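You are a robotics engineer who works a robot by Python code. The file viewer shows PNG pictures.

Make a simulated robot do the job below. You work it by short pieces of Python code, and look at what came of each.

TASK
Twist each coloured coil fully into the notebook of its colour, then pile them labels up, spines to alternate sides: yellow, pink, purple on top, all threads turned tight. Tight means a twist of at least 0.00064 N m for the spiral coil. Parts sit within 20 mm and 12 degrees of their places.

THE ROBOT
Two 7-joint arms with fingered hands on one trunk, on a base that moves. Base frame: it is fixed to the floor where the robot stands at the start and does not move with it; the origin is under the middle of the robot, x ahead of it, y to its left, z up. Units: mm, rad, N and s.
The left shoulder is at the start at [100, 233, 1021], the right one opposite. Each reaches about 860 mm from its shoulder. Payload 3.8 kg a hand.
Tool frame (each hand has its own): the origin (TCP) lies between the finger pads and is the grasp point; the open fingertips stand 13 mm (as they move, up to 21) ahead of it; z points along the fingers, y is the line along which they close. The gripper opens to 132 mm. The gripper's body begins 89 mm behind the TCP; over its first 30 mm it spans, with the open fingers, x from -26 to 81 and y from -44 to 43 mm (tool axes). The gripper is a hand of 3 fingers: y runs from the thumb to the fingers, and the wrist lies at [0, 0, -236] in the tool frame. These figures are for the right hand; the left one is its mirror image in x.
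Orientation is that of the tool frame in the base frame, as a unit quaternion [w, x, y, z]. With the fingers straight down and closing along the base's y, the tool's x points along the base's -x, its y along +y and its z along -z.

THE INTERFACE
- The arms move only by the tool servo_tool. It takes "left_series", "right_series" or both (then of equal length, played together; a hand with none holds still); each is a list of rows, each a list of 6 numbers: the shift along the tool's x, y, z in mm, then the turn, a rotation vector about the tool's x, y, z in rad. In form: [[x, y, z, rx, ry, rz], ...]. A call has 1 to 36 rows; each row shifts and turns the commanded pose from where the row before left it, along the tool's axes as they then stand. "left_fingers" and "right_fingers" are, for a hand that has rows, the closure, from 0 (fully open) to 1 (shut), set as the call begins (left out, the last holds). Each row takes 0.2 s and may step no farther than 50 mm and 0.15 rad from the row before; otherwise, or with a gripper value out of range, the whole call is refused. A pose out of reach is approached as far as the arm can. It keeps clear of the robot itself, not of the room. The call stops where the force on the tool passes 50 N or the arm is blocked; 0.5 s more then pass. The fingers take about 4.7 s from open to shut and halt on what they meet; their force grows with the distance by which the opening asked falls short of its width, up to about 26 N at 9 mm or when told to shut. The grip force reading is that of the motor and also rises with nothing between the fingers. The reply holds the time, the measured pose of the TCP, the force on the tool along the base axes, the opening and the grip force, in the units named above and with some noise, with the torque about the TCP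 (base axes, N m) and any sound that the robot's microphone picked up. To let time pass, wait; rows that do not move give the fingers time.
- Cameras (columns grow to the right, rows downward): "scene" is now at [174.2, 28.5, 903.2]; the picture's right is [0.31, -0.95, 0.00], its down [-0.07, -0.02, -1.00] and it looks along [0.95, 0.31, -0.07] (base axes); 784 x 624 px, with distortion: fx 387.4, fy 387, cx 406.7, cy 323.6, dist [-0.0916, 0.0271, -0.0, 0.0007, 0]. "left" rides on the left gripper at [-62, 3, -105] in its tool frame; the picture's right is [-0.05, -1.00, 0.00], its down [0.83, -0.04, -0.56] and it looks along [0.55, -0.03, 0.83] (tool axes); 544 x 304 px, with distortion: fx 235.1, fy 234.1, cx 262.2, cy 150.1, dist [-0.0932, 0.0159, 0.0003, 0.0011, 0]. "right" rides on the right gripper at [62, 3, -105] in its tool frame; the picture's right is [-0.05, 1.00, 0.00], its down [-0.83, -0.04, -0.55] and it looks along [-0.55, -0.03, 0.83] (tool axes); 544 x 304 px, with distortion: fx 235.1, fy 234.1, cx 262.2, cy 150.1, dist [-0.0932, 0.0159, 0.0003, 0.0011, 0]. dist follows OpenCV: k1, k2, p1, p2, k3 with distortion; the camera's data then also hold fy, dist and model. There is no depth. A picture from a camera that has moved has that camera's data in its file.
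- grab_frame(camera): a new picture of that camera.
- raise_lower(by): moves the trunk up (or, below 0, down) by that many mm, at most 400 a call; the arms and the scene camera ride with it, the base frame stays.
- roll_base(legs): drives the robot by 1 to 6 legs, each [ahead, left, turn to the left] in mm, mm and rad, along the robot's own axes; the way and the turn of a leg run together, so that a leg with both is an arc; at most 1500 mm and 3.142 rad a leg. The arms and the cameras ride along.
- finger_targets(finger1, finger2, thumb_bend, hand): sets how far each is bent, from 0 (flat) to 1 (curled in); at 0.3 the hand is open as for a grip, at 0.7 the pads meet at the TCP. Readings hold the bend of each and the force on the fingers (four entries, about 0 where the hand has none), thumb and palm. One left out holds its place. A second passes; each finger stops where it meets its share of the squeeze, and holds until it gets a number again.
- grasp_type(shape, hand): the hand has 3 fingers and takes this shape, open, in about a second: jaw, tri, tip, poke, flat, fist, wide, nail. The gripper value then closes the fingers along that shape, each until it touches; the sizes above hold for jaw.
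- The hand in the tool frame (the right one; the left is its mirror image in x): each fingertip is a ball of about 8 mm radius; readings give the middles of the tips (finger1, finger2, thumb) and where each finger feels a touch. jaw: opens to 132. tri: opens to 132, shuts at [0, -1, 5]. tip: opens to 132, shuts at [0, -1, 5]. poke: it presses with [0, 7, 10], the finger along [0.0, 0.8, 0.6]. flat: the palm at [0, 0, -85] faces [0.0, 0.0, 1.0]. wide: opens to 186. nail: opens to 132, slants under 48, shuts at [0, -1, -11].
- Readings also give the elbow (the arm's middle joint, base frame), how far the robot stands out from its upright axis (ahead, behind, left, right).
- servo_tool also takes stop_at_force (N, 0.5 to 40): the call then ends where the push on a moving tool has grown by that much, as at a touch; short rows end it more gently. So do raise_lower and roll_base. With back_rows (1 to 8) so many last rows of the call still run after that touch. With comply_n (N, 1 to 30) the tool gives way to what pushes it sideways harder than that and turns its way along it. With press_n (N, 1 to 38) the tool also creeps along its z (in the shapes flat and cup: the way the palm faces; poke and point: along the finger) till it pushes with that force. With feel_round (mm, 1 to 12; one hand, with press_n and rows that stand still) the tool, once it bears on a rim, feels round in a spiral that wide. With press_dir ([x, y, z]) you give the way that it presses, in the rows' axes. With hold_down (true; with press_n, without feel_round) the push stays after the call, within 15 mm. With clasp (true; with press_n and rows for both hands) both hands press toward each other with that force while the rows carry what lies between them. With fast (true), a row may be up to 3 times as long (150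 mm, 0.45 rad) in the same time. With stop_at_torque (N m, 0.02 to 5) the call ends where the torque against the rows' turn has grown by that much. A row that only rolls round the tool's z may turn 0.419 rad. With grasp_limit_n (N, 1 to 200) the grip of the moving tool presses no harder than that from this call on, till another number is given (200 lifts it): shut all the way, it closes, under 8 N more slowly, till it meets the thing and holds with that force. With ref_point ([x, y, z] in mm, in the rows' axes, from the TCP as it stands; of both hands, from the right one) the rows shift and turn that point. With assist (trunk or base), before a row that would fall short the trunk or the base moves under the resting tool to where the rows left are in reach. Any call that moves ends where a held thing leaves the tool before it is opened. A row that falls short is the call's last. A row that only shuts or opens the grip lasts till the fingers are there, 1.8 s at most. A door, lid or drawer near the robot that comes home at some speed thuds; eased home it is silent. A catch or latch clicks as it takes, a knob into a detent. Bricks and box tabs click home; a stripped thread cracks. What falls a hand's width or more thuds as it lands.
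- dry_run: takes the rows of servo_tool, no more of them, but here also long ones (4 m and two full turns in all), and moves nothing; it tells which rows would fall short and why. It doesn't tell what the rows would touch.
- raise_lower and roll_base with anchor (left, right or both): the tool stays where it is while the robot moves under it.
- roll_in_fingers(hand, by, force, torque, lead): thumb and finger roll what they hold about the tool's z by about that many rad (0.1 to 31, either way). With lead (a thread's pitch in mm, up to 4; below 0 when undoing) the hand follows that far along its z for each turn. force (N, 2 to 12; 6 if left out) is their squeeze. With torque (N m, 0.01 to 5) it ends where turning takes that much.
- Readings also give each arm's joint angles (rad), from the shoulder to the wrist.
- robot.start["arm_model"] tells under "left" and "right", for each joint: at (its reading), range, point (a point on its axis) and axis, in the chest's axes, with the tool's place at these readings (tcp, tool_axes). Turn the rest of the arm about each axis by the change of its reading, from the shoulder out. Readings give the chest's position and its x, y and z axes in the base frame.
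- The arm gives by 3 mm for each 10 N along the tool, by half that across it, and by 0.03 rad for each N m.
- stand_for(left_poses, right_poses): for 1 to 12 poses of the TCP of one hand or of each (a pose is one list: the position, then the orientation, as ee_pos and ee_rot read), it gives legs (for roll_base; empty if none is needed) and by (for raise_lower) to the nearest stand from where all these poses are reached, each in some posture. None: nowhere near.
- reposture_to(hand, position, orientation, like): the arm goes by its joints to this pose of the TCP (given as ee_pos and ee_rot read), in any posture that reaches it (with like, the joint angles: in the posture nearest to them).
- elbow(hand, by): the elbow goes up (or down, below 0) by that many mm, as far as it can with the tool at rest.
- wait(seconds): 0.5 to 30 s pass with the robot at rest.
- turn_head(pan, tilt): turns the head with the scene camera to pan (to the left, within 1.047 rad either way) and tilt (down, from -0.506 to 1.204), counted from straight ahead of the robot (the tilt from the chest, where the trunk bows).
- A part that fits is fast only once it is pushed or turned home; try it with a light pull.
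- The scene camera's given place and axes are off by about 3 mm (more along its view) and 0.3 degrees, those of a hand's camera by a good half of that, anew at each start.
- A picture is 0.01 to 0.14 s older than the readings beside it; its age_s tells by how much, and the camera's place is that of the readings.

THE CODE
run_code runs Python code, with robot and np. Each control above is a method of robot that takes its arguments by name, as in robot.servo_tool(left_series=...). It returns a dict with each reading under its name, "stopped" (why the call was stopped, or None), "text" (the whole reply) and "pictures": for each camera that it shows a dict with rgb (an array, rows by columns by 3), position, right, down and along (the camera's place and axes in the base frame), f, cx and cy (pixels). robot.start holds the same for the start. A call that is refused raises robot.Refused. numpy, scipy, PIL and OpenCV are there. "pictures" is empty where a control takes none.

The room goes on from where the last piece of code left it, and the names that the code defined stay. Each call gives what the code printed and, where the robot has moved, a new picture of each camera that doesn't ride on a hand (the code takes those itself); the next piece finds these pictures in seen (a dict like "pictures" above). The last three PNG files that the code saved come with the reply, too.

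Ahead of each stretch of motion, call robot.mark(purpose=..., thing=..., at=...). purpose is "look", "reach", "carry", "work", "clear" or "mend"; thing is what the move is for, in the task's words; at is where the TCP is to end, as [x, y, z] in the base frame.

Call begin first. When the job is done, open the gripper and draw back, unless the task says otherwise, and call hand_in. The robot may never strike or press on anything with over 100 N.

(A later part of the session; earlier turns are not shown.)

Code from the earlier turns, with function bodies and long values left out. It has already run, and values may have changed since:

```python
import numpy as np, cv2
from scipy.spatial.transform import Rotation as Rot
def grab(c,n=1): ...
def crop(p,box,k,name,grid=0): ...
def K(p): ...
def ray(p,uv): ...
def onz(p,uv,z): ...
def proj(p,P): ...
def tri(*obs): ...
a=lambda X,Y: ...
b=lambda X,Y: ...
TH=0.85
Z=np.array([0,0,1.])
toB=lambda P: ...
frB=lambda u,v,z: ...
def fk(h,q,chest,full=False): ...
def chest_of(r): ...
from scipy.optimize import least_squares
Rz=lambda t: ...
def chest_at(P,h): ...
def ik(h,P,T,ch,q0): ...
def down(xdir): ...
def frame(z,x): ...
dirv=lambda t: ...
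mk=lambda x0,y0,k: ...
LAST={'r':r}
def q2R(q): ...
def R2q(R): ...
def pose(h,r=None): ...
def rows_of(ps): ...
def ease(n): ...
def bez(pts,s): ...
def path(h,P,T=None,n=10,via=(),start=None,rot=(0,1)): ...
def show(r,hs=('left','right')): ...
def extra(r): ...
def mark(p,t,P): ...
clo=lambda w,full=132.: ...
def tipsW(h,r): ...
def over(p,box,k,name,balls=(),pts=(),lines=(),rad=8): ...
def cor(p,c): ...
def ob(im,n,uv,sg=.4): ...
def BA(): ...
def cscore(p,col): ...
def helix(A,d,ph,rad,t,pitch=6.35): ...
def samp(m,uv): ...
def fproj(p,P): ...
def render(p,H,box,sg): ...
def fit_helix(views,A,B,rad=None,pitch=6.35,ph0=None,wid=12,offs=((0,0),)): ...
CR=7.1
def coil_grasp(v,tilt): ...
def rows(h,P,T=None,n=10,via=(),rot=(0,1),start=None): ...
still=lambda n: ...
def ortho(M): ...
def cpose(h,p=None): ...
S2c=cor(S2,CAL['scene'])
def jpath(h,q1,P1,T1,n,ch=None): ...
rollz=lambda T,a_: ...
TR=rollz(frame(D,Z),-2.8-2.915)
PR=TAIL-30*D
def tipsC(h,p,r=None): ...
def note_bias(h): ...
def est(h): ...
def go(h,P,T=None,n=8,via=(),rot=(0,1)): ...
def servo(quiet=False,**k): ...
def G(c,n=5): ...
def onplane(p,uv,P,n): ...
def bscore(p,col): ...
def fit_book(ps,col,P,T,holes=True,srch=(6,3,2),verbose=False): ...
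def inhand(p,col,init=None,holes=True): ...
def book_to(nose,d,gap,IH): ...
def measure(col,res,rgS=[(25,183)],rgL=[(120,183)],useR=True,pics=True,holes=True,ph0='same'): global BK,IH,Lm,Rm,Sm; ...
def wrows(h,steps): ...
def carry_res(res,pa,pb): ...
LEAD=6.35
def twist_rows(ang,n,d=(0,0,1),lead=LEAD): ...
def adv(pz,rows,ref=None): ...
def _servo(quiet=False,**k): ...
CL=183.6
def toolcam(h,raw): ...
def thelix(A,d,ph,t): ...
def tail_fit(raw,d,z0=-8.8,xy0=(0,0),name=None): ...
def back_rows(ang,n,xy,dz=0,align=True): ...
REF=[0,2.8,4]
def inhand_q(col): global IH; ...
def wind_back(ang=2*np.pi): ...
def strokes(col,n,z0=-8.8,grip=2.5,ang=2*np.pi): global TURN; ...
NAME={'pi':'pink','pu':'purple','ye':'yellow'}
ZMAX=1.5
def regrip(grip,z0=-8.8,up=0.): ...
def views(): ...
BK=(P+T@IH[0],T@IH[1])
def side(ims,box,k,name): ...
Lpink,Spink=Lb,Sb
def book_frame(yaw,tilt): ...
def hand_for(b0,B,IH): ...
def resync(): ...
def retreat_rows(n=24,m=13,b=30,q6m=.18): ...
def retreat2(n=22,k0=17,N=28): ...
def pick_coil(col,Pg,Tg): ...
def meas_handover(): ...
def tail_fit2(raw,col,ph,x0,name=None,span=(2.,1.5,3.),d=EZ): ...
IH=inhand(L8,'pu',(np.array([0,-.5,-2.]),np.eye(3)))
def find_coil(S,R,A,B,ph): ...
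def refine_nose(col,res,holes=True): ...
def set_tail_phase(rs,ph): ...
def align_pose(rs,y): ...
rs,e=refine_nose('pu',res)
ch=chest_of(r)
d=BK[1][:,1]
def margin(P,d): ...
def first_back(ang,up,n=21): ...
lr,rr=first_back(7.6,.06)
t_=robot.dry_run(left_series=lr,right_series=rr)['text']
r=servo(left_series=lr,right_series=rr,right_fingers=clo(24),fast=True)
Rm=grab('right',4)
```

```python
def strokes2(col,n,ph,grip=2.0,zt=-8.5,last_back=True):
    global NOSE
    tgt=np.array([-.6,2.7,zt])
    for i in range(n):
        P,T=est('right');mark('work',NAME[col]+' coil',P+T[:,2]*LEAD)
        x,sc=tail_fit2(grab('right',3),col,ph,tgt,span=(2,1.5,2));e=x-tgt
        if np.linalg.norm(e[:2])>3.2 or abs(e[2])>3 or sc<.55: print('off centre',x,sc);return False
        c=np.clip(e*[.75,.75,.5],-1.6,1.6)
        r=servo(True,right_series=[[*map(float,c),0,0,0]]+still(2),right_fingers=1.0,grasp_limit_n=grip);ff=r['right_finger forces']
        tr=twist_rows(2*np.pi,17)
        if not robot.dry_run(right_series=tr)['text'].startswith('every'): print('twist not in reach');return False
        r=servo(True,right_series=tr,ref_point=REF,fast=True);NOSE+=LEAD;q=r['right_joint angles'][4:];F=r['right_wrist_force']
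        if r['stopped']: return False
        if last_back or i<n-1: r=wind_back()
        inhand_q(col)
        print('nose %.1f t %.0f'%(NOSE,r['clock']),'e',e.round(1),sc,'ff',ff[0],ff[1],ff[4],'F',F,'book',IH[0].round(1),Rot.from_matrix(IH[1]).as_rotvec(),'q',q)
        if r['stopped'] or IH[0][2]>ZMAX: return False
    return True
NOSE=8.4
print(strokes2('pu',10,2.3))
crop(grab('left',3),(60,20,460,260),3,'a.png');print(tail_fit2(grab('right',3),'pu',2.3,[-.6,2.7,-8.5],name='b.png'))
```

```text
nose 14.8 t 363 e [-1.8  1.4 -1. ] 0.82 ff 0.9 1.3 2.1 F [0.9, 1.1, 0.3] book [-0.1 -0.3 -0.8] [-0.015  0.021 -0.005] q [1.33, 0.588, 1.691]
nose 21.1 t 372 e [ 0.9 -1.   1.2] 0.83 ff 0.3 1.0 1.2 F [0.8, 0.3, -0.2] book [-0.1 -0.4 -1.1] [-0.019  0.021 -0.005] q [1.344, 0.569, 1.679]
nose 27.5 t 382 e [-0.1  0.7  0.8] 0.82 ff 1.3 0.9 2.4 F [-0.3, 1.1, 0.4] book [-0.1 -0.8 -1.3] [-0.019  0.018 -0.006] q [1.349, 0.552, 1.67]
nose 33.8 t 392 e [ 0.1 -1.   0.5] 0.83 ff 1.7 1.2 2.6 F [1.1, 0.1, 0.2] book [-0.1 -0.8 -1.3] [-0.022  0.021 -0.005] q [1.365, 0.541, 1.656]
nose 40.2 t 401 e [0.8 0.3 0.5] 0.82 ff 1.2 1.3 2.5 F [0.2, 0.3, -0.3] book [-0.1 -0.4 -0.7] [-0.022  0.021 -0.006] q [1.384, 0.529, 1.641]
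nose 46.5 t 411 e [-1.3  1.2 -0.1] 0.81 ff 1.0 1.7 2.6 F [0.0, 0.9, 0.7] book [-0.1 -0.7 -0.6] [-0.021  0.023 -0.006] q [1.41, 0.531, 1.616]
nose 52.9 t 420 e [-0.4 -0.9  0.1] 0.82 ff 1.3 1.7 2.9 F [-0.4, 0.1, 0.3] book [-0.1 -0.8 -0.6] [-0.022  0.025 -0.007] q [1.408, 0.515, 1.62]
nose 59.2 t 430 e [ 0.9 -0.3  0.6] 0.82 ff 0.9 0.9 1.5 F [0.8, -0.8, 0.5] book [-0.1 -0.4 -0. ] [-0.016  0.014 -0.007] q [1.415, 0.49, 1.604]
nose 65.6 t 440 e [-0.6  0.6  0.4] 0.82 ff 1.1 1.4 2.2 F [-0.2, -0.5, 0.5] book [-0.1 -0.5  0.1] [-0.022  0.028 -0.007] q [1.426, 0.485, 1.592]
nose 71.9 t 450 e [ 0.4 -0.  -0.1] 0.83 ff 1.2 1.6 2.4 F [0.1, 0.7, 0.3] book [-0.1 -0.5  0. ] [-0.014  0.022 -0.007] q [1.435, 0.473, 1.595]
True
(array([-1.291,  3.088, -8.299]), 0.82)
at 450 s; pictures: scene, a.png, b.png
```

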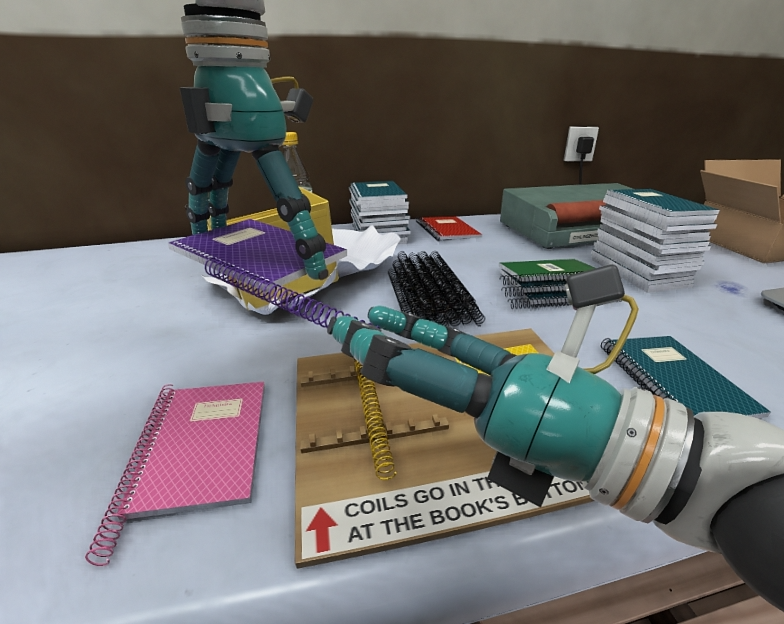

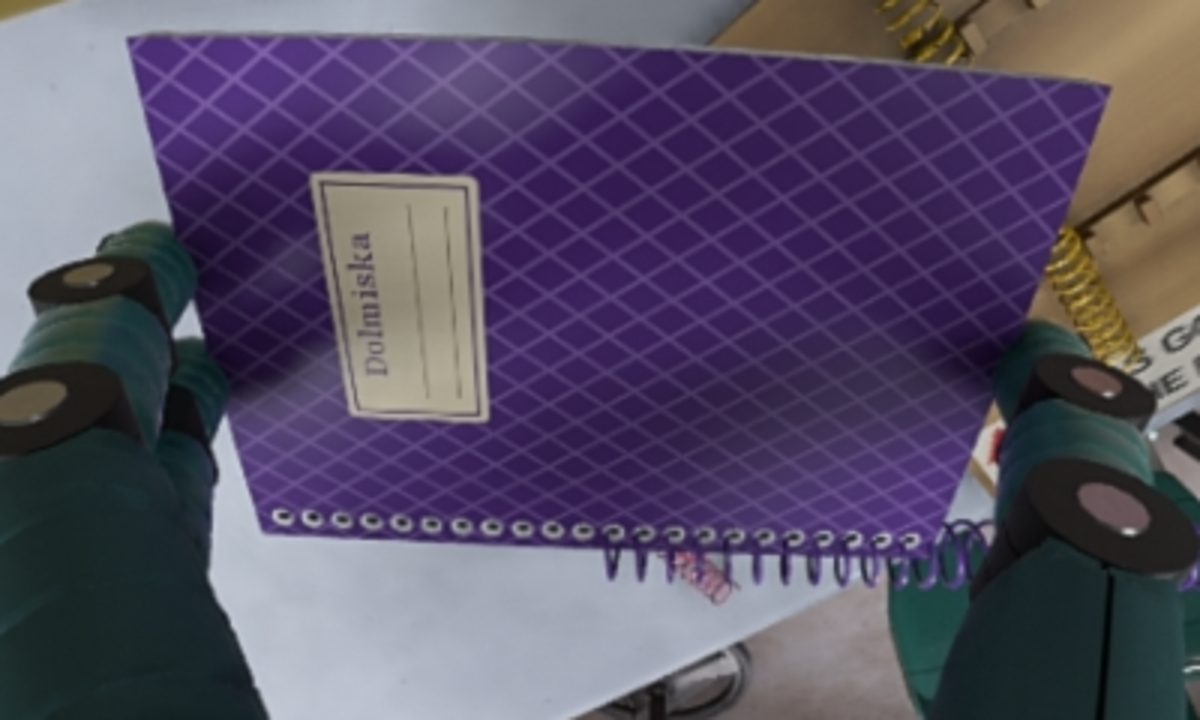

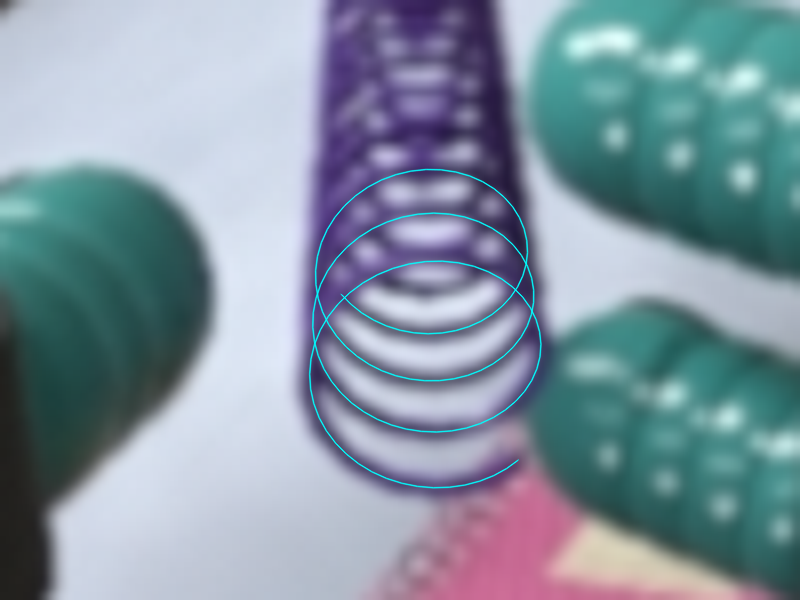

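```python
import inspect
GAIN=np.array([.45,.45,.4])
def strokes2(col,n,ph,grip=1.5,zt=-8.5,last_back=True):
    global NOSE
    tgt=np.array([-.6,2.7,zt])
    for i in range(n):
        P,T=est('right');mark('work',NAME[col]+' coil',P+T[:,2]*LEAD)
        x,sc=tail_fit2(grab('right',3),col,ph,tgt,span=(2,1.5,2));e=x-tgt
        if np.linalg.norm(e[:2])>3.2 or abs(e[2])>3 or sc<.55: print('off centre',x,sc);return False
        c=np.clip(e*GAIN,-1.6,1.6)
        r=servo(True,right_series=[[*map(float,c),0,0,0]]+still(2),right_fingers=1.0,grasp_limit_n=grip);ff=r['right_finger forces']
        tr=twist_rows(2*np.pi,17)
        if not robot.dry_run(right_series=tr)['text'].startswith('every'): print('twist not in reach');return False
        r=servo(True,right_series=tr,ref_point=REF,fast=True);NOSE+=LEAD;q=r['right_joint angles'][4:];F=r['right_wrist_force']
        if r['stopped']: return False
        if last_back or i<n-1: r=wind_back()
        inhand_q(col)
        print('nose %.1f t %.0f'%(NOSE,r['clock']),'e',e.round(1),sc,'ff',ff[0],ff[1],ff[4],'F',F,'book',IH[0].round(1),Rot.from_matrix(IH[1]).as_rotvec(),'q',q)
        if r['stopped'] or IH[0][2]>ZMAX: return False
    return True
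print(strokes2('pu',11,2.3))
show(LAST['r'],['left'])
crop(grab('left',3),(120,160,420,230),5,'a.png');print(tail_fit2(grab('right',3),'pu',2.3,[-.6,2.7,-8.5],name='b.png'))
```

```text
nose 78.2 t 459 e [-0.7  0.4  0.2] 0.82 ff 0.6 1.0 1.4 F [0.5, 0.1, 0.1] book [-0.1 -0.9 -0.6] [-0.036  0.054 -0.006] q [1.461, 0.469, 1.569]
nose 84.6 t 469 e [ 0.2 -0.5  2. ] 0.86 ff 0.8 1.0 1.7 F [-0.5, -0.2, -0.3] book [-0.1 -0.6 -0.4] [-0.009  0.012 -0.008] q [1.454, 0.449, 1.567]
nose 90.9 t 479 e [ 0.3  0.2 -0. ] 0.84 ff 0.9 0.9 1.6 F [-0.3, 0.9, 0.5] book [-0.1 -0.3 -0.2] [-0.024  0.03  -0.007] q [1.484, 0.438, 1.541]
nose 97.3 t 488 e [-0.   0.8  0.6] 0.84 ff 1.4 1.1 2.2 F [0.3, 0.3, 0.0] book [-0.1 -0.2 -0. ] [-0.017  0.023 -0.007] q [1.466, 0.424, 1.559]
nose 103.6 t 498 e [0.3 0.4 0.9] 0.84 ff 0.7 0.9 1.7 F [-0.3, -1.4, 0.1] book [-0.1 -0.8 -0.3] [-0.026  0.046 -0.006] q [1.468, 0.412, 1.55]
nose 110.0 t 508 e [ 1.4 -1.   0.5] 0.86 ff 1.2 0.9 2.3 F [-0.3, 0.8, 0.8] book [-0.2 -1.7 -0.1] [-0.027  0.047 -0.006] q [1.485, 0.394, 1.529]
nose 116.3 t 518 e [-0.8 -1.3 -0.4] 0.86 ff 1.1 0.9 1.7 F [-0.2, 0.6, -0.2] book [-0.2 -1.2 -0.5] [-0.029  0.044 -0.006] q [1.497, 0.375, 1.51]
nose 122.7 t 528 e [-0.4 -1.2 -0.1] 0.86 ff 0.9 1.5 2.7 F [0.9, 0.1, -0.5] book [-0.1 -0.3 -0.2] [-0.005  0.01  -0.006] q [1.517, 0.377, 1.496]
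nose 129.0 t 537 e [-0.9  1.2  1. ] 0.85 ff 0.9 0.9 1.3 F [0.4, 1.1, -0.8] book [-0.  -1.3 -0.6] [-0.028  0.045 -0.004] q [1.494, 0.363, 1.517]
nose 135.4 t 547 e [ 0.8 -0.4  0.4] 0.85 ff 1.2 1.0 1.7 F [0.4, -0.5, -0.3] book [-0.  -1.6 -0.6] [-0.032  0.046 -0.004] q [1.491, 0.354, 1.513]
nose 141.7 t 557 e [ 0.3  0.  -0.5] 0.85 ff 1.5 1.0 2.3 F [-0.7, 0.6, 0.5] book [-0.1 -0.9 -0.5] [-0.021  0.038 -0.005] q [1.506, 0.351, 1.504]
True
t 557.0 stopped None
  left P [626.1, 337.5, 910.6] q [0.0, -0.025, 0.999, 0.032] F [-0.9, -0.1, 0.1] M [0.01, 0.01, 0.01] open 141.9 grip 11.9 ff [4.4, 7.4, 0.0, 0.0, 11.9, 0.0] 
      tips [[-12.4, 78.7, 1.9], [11.7, 79.4, 1.9], [-0.2, -78.8, 1.6]] J [1.566, 1.068, -1.319, 1.658, -1.6, 1.478, -1.014]
  >> left_touch: [[-11.5, 72.3, 1.1], [11.8, 72.8, -0.1], [0.2, -71.9, -0.2]]
  >> right joints allow a turn about the tool's z of: [6.283, -0.698]
(array([-0.703,  3.316, -7.516]), 0.85)
at 557 s; pictures: scene, a.png, b.png
```

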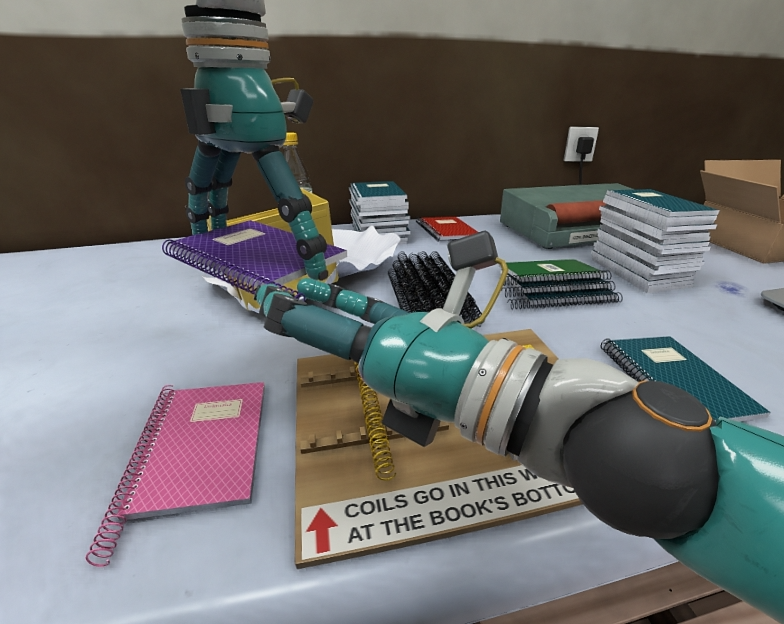

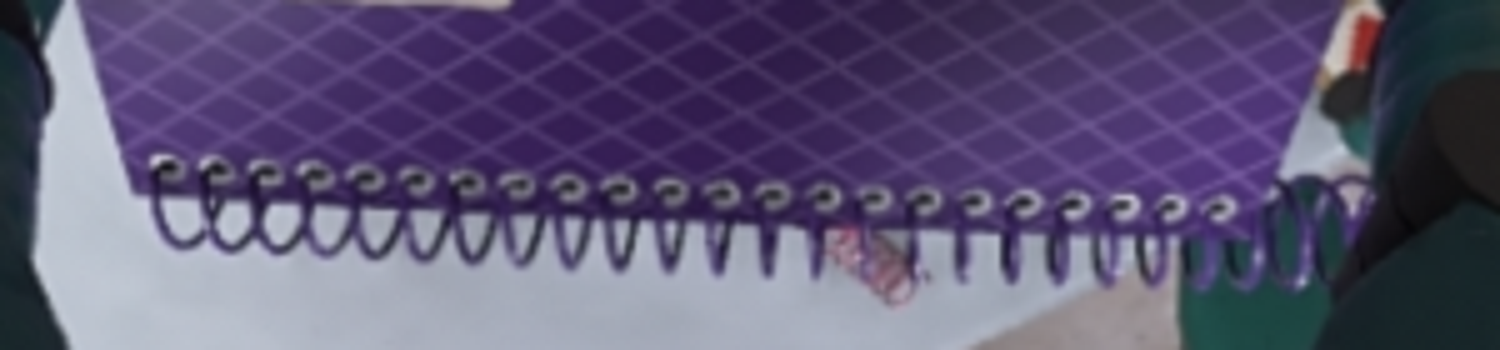

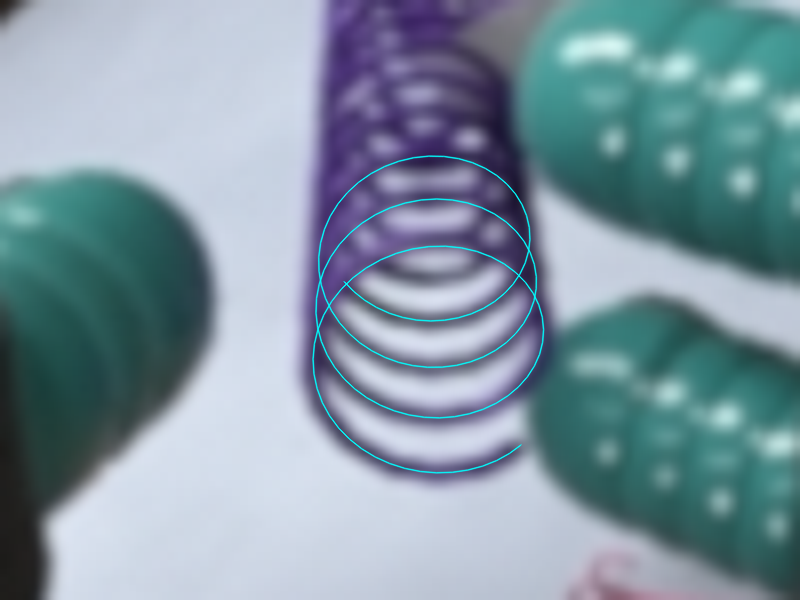

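```python
ok=strokes2('pu',1,2.3,grip=1.0);assert ok
def close_light(col,ph,grip=1.0):
    tgt=np.array([-.6,2.7,-8.5]);x,sc=tail_fit2(grab('right',3),col,ph,tgt,span=(2,1.5,2));e=x-tgt;print(e,sc);assert np.linalg.norm(e[:2])<3
    r=servo(True,right_series=[[*map(float,np.clip(e*GAIN,-1.6,1.6)),0,0,0]]+still(2),right_fingers=1.0,grasp_limit_n=grip);print(r['right_finger forces'])
close_light('pu',2.3)
Ls=[grab('left',4)];Ss=[grab('scene',4)];Rs=[grab('right',4)]
r=servo(right_series=twist_rows(4.3,17,lead=4.6),ref_point=REF,fast=True)
Ls.append(grab('left',4));Ss.append(grab('scene',4));Rs.append(grab('right',4))
r=servo(right_series=twist_rows(0.9,5,lead=0),ref_point=REF,fast=True)
Ls.append(grab('left',4));Ss.append(grab('scene',4));Rs.append(grab('right',4))
side(Ls+[Lpink],(125,175,170,220),9,'a.png');side(Ss,(150,228,200,268),10,'b.png');side(Rs,(235,105,300,170),8,'c.png');print(inhand_q('pu'))
```

```text
nose 148.1 t 567 e [-0.1  0.6  1. ] 0.85 ff 0.4 0.4 0.5 F [0.6, 0.0, 0.8] book [-0.1 -0.7 -0.5] [-0.017  0.039 -0.005] q [1.504, 0.332, 1.489]
[-0.444 -0.011  0.165] 0.86
[0.8, 0.7, 0.0, 0.1, 1.6, 0.0]
t 572.0 stopped None
  right P [580.0, 239.1, 900.8] q [-0.072, 0.029, 0.679, 0.73] F [-0.9, -0.6, 0.3] M [-0.02, -0.03, 0.02] open 9.3 grip 0.9 ff [1.2, 0.9, 0.0, 0.1, 1.4, 0.0] 
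      tips [[11.7, 12.0, 5.0], [-11.7, 14.0, 4.1], [-0.3, -11.6, 3.9]] J [0.853, 0.511, -1.164, 1.707, 1.176, 0.183, -0.274]
  >> left_touch: [[-11.0, 73.4, 2.3], [11.4, 72.6, -0.5], [0.1, -71.8, -0.1]]
  >> right_touch: [[6.2, 8.6, 5.2], [-5.9, 10.2, 5.1], [0.5, -4.2, 3.3]]
  >> right joints allow a turn about the tool's z of: [3.491, -4.887]
t 573.4 stopped None
  right P [578.4, 239.0, 902.4] q [-0.381, 0.323, 0.598, 0.627] F [-0.4, -0.4, -0.1] M [0.0, -0.05, 0.02] open 9.2 grip 0.6 ff [1.4, 0.6, 0.1, 0.0, 1.4, 0.0] 
      tips [[11.7, 12.0, 5.0], [-11.7, 14.0, 4.1], [-0.3, -11.6, 3.9]] J [0.925, 0.541, -1.26, 1.721, 1.414, 0.271, 0.449]
  >> left_touch: [[-13.4, 73.5, 2.1], [11.8, 73.2, 1.4], [0.3, -70.4, 0.5]]
  >> right_touch: [[5.6, 8.1, 4.5], [-6.9, 9.2, 4.7], [1.6, -3.7, 3.3]]
  >> right joints allow a turn about the tool's z of: [2.618, -5.934]
(array([-0.202, -1.355, -0.296]), array([[ 0.999,  0.006,  0.046],
       [-0.007,  1.   ,  0.03 ],
       [-0.046, -0.03 ,  0.998]]))
at 573 s; pictures: scene, a.png, b.png, c.png
```

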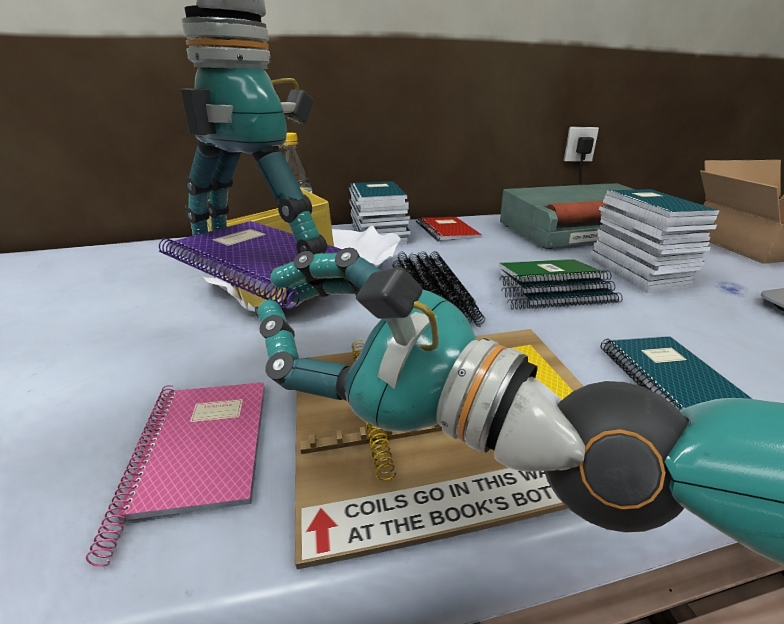

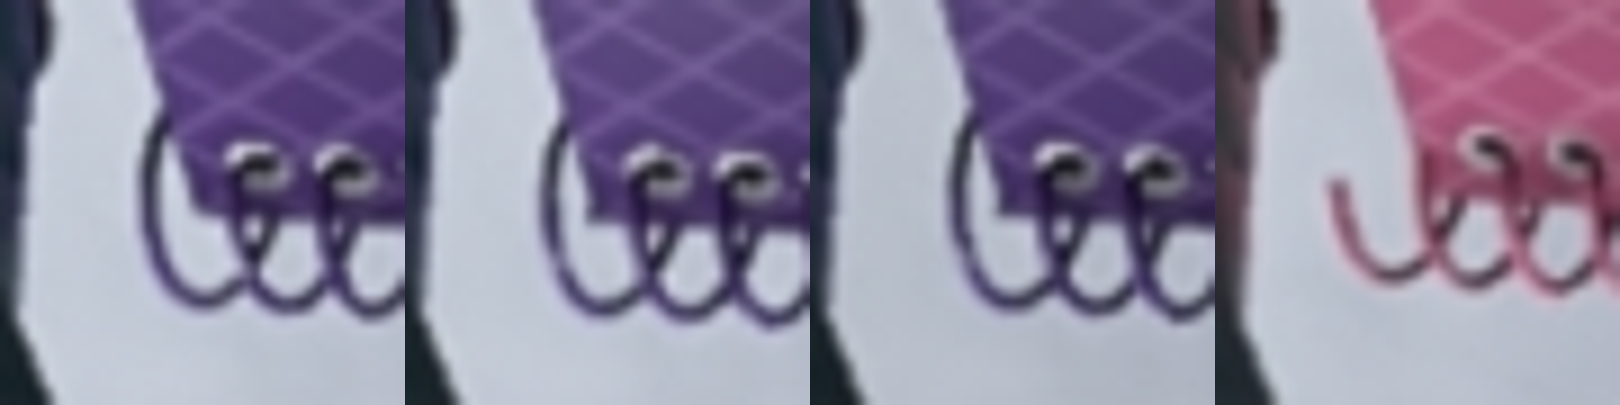

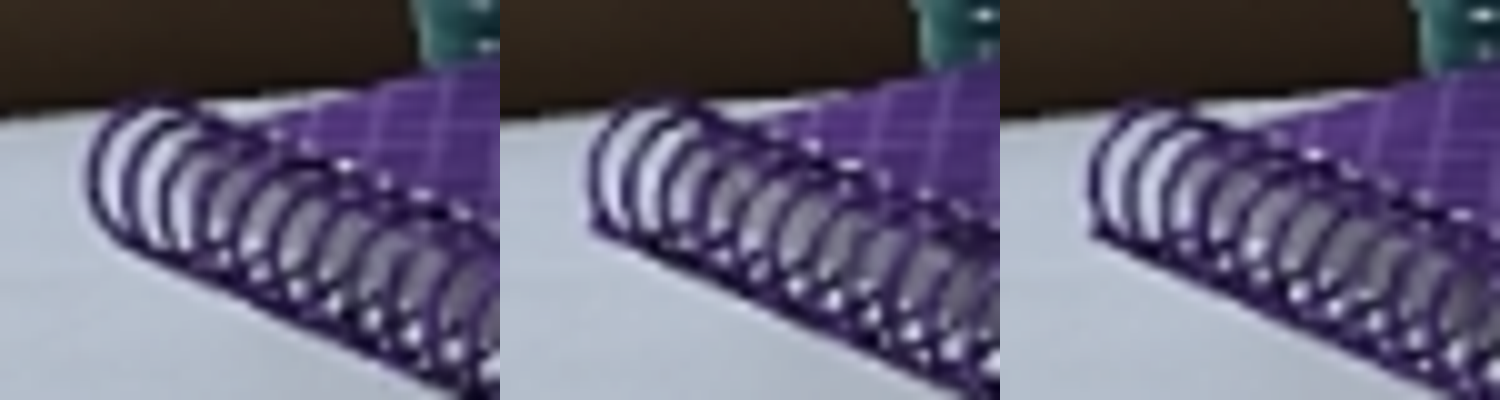

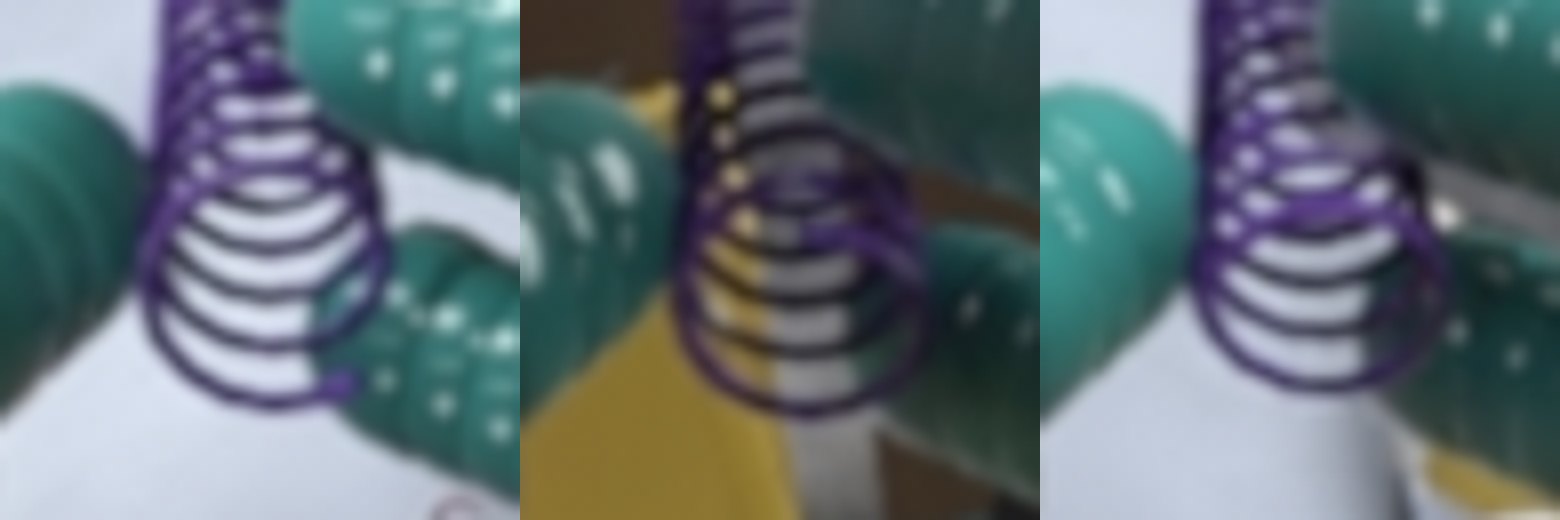

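```python
Lpurple=Ls[-1]
def retreat3(n=16,b=27,N=20):
    P,T=est('right');P1=P-b*T[:,2]
    ang=Rot.from_matrix(TR.T@T).as_rotvec()[2]%(2*np.pi);tot=sum(LAST['r']['right_joint angles'][4:7:2])+3.67
    ang+=2*np.pi*round((tot-ang)/2/np.pi)
    w=Rot.from_matrix(TR@(T@Rz(-ang)).T).as_rotvec()
    t=(np.arange(n)+.5)/n;v=np.minimum(1,np.minimum(t,1-t)*n/1.5);s_=np.r_[np.cumsum(v)/v.sum(),np.ones(N-n)];e=1-(1-np.arange(1,N+1)/N)**1.3
    ps=[(P,T),(P,T),(P-.25*b*T[:,2],T),(P-.6*b*T[:,2],T),(P1,T)]+[(P1+(PR-P1)*y,Rot.from_rotvec(w*y).as_matrix()@T@Rz(-ang*x)) for x,y in zip(s_,e)]
    return rows_of(ps)
rr=retreat3()
IH=inhand(G('left'),'pu',IH,True)
P1,T1=hand_for(frB(130,210,770+6),book_frame(TH,.055),IH);P0_=est('left')[0]
lr=still(4)+go('left',P1,T1,len(rr)-4,via=[np.r_[P1[:2],P0_[2]]])
t_=robot.dry_run(left_series=lr,right_series=rr)['text'];print(t_);assert t_.startswith('every')
mark('carry','purple notebook',P1)
r=servo(left_series=lr,right_series=rr,right_fingers=clo(26),fast=True)
Lm=G('left');IH=inhand(Lm,'pu',IH,True);P,T=est('left');print(P,P1,T@IH[1])
bs=fit_book([G('scene')],'pu',P+T@IH[0],T@IH[1],False,verbose=True);print(bs)
```

```text
edges 79 holes 14 med 0.1886295922931941
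book in hand [-0.148  0.68  -0.201] [ 0.012  0.049 -0.009]
every row is in reach
left fingertips at the last pose, as now bent (base frame): [[475.0, 442.0, 774.0], [457.0, 458.0, 774.0], [360.0, 333.0, 773.0]]
right fingertips at the last pose, as now bent (base frame): [[616.0, 46.0, 899.0], [605.0, 46.0, 878.0], [589.0, 44.0, 902.0]]
t 579.3 stopped None
  left P [413.3, 392.3, 776.0] q [-0.001, 0.359, 0.933, 0.006] F [0.5, -0.1, -0.9] M [0.0, -0.03, -0.01] open 140.9 grip 11.8 ff [4.4, 7.4, 0.0, 0.0, 11.9, 0.0] 
      tips [[-12.4, 78.7, 1.9], [11.7, 79.4, 1.9], [-0.2, -78.8, 1.6]] J [1.103, 1.546, -1.433, 2.112, -1.859, 1.019, -1.808]
  right P [600.6, 41.1, 896.3] q [0.627, -0.612, -0.359, -0.322] F [-0.1, 0.5, -0.1] M [0.01, 0.0, 0.0] open 25.9 grip 0.1 ff [0.0, 0.0, 0.0, 0.1, 0.0, 0.0] 
      tips [[12.0, 19.6, 5.2], [-10.7, 21.2, 4.9], [-0.3, -21.8, 3.9]] J [0.26, 0.84, -0.627, 2.073, -0.827, 0.347, -2.667]
  >> left_touch: [[-11.8, 73.0, 2.1], [11.9, 73.1, 1.6], [-0.5, -71.8, 0.5]]
  >> left joints allow a turn about the tool's z of: [1.222, -4.887]
  >> right joints allow a turn about the tool's z of: [6.283, -0.698]
edges 77 holes 19 med 0.09307304826616078
book in hand [-0.078  0.503 -0.117] [ 0.009  0.03  -0.009]
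[411.973 390.211 776.06 ] [411.865 390.058 775.792] [[-0.748  0.664 -0.026]
 [ 0.663  0.748  0.026]
 [ 0.037  0.003 -0.999]]
edges 59 holes 0 med 0.05864031977639657
(array([413.302, 393.217, 775.502]), array([[-0.749,  0.662, -0.032],
       [ 0.662,  0.749,  0.024],
       [ 0.04 , -0.003, -0.999]]))
at 579 s; pictures: scene
```

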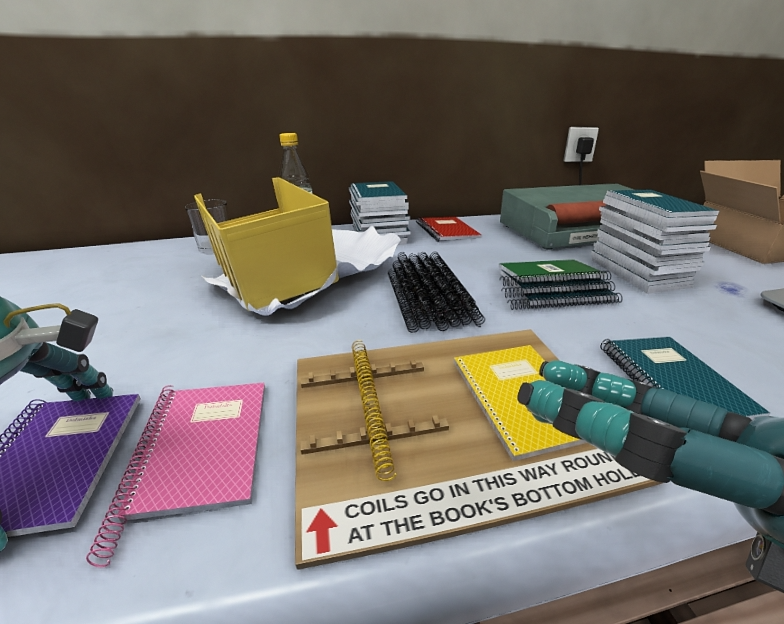

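```python
lr=wrows('left',[-2*Z,-2*Z]+[-.8*Z]*6);lr[0][4]=.007;lr[1][4]=.007
r=servo(left_series=lr,stop_at_force=2.0)
P0_,T0=est('left');print(P0_);assert P0_[2]<772
mark('clear','purple notebook',P0_+[0,0,40])
r=servo(True,left_series=still(1)+go('left',P0_+[0,0,40],None,5),left_fingers=clo(162,186))
Lp=G('left')
PURP=fit_book([Lp],'pu',P0_+T0@IH[0],T0@IH[1],True,verbose=True);print(toB(PURP[0]),PURP[1])
Pg,Tg=coil_grasp(-75.4,0.0);P0_=est('left')[0]
mark('reach','yellow coil',Pg)
r=servo(left_series=go('left',Pg+[0,0,30],Tg,18,via=[P0_+[0,0,40],Pg+[0,0,75]]),left_fingers=clo(25,186))
L4=G('left');S4=G('scene')
rs,sc=fit_helix([(S4,[(3,50)]),(S2c,[(3,175)]),(L4,[(5,140)])],frB(48,-75.4,782.3),frB(231,-75.4,782.3),rad=CR);print(toB(rs[0]),toB(rs[0]+CL*rs[1]),rs[2],sc)
P,T=est('left');print(T.T@(rs[0]+91*rs[1]-P))
crop(Lp,(60,20,460,260),4,'a.png');over(L4,(100,0,450,230),4,'b.png',lines=[helix(*rs[:4],np.arange(0,CL,.2))])
```

```text
t 581.0 stopped stopped in row 6 (left hand): the force on the tool changed by as much as was asked; the commanded pose now lies on the row's line, as far along as the tool got
  left P [412.7, 393.0, 771.9] q [-0.008, 0.359, 0.933, 0.006] F [-0.9, 0.7, -0.2] M [-0.08, 0.06, -0.02] open 142.6 grip 12.4 ff [4.5, 7.2, 0.0, 0.1, 12.8, 0.1] 
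      tips [[-12.4, 79.9, 2.2], [11.7, 79.4, 1.9], [0.2, -78.1, 1.7]] J [1.1, 1.529, -1.436, 2.098, -1.859, 1.028, -1.81]
  >> left_touch: [[-11.3, 73.8, 0.6], [11.7, 73.6, 0.3], [-0.2, -72.7, -0.2]]
  >> left joints allow a turn about the tool's z of: [1.222, -4.887]
  >> stopped in row 6 (left hand): the force on the tool changed by as much as was asked; the commanded pose now lies on the row's line, as far along as the tool got
[412.563 392.568 771.037]
edges 86 holes 7 med 0.09202394045967469
[132.224 210.542 770.104] [[-0.746  0.665 -0.038]
 [ 0.664  0.747  0.038]
 [ 0.053  0.003 -0.999]]
t 587.3 stopped None
  left P [632.8, 207.3, 815.6] q [0.001, -0.415, 0.91, -0.002] F [-0.1, -0.7, 0.1] M [-0.01, 0.01, -0.03] open 26.0 grip 0.0 ff [0.0, 0.0, 0.0, 0.1, 0.0, 0.0] 
      tips [[-11.6, 19.7, 4.5], [12.5, 19.8, 4.8], [0.1, -21.2, 4.2]] J [1.391, 0.777, -1.285, 1.682, -1.801, 1.426, 0.059]
  >> left joints allow a turn about the tool's z of: [2.967, -3.142]
[ 48.    -74.975 782.287] [231.6   -74.799 782.199] 1.7320824585109975 [0.774 0.679 0.819]
[-0.373  0.313 33.39 ]
at 587 s; pictures: scene, a.png, b.png
```

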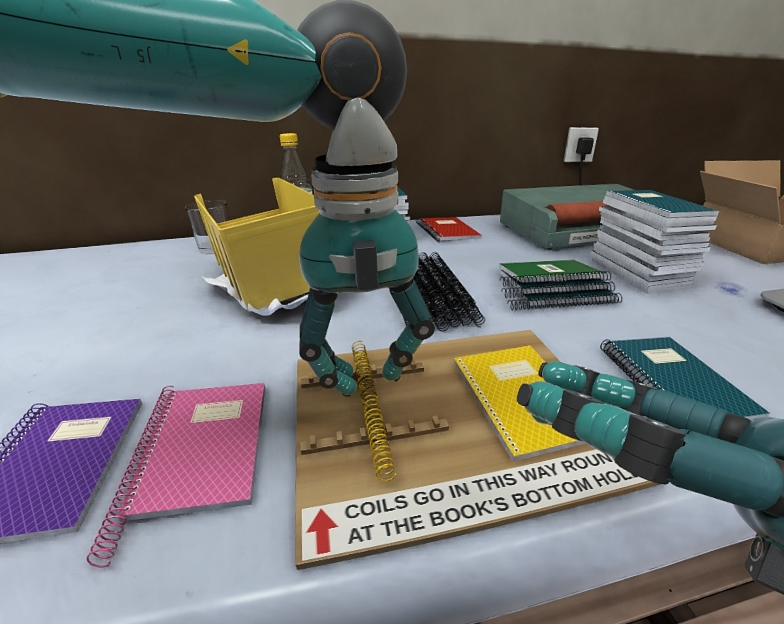

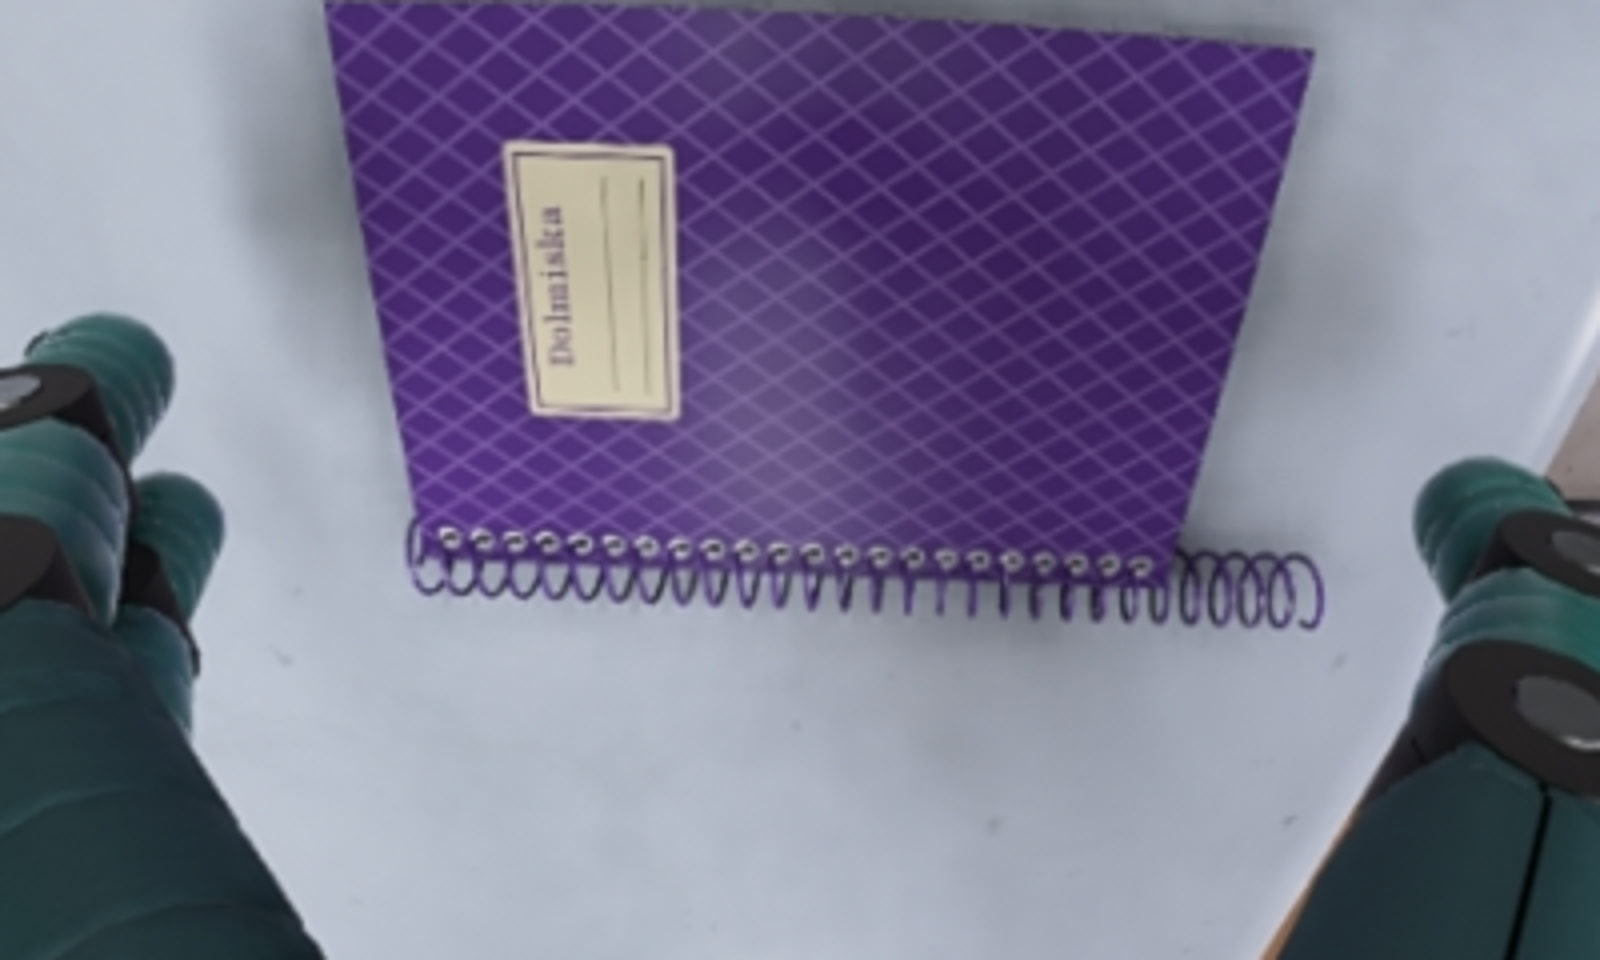

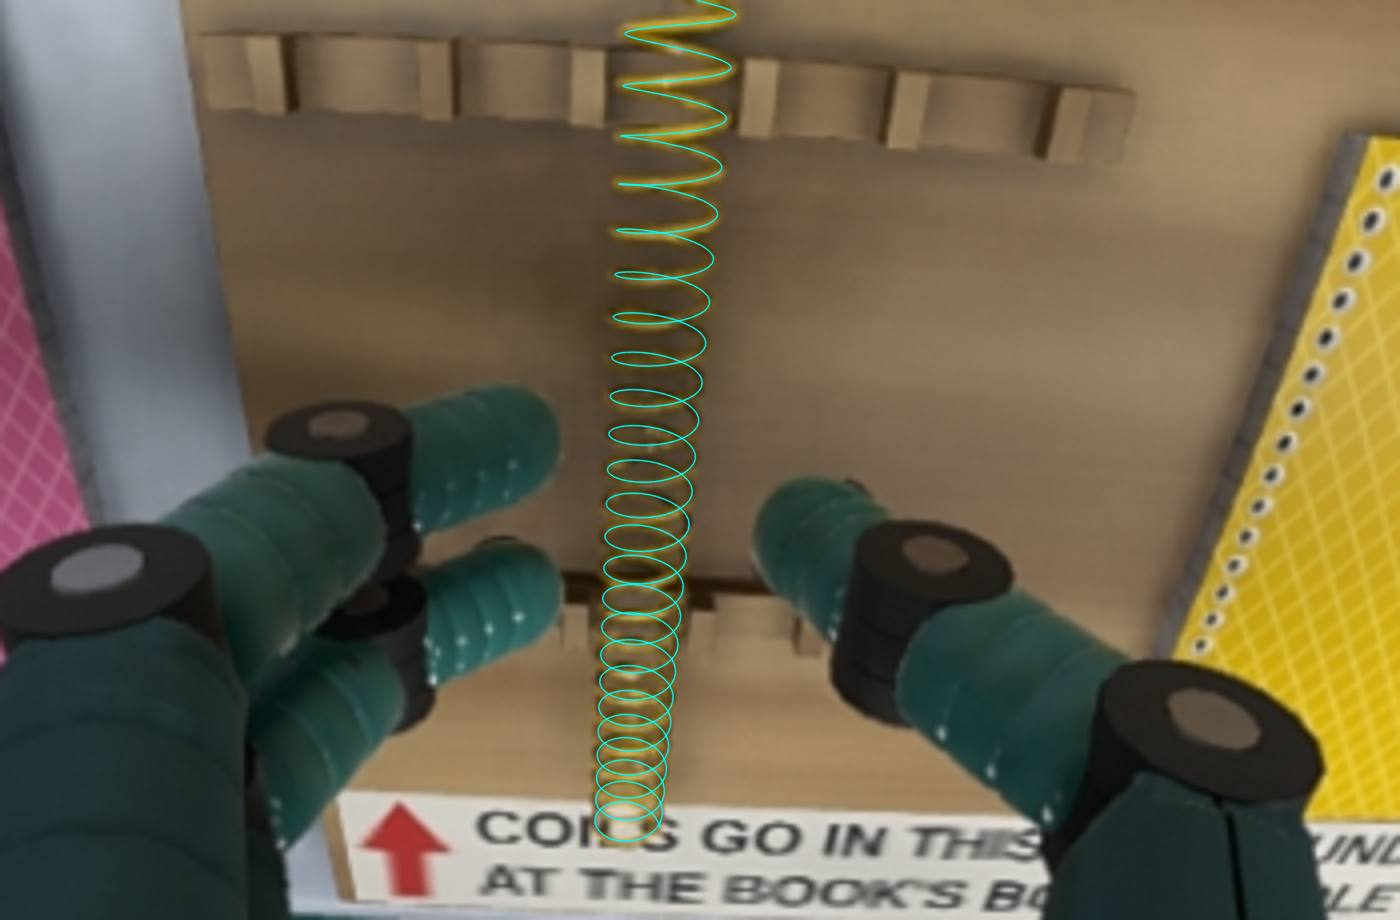

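```python
print(pose('left'), Pg, Tg)
```

```text
(array([632.8, 207.3, 815.6]), array([[-0.656, -0.755,  0.003],
       [-0.755,  0.656, -0.003],
       [-0.   , -0.004, -1.   ]])) [632.221 209.36  785.9  ] [[-0.66  -0.751 -0.   ]
 [-0.751  0.66   0.   ]
 [ 0.     0.    -1.   ]]
at 587 s; pictures: none, as the robot has not moved
```

```python
Pg,Tg=coil_grasp(-74.9,0.0)
Lh=G('left');Sh=G('scene')
res,sc=fit_helix([(Lh,[(0,183)])],frB(48,-74.9,782.3),frB(231.6,-74.9,782.3),rad=CR,wid=9)
print(toB(res[0]),toB(res[0]+CL*res[1]),res[2],sc)
tips=np.array(LAST['r']['left_fingertips']);print(tips)
over(Lh,(150,40,380,304),4,'a.png',lines=[[frB(u,-74.9,782.3) for u in np.linspace(48,231.6,20)]],balls=tips@Tg.T+Pg,rad=7)
over(Sh,(250,300,650,520),3,'b.png',lines=[[frB(u,-74.9,782.3) for u in np.linspace(48,231.6,20)]],balls=tips@Tg.T+Pg,rad=7)
```

```text
[ 48.    -74.467 782.384] [231.598 -74.771 783.268] 1.609886133527131 [0.843]
[[-11.6  19.7   4.5]
 [ 12.5  19.8   4.8]
 [  0.1 -21.2   4.2]]
at 587 s; pictures: a.png, b.png
```

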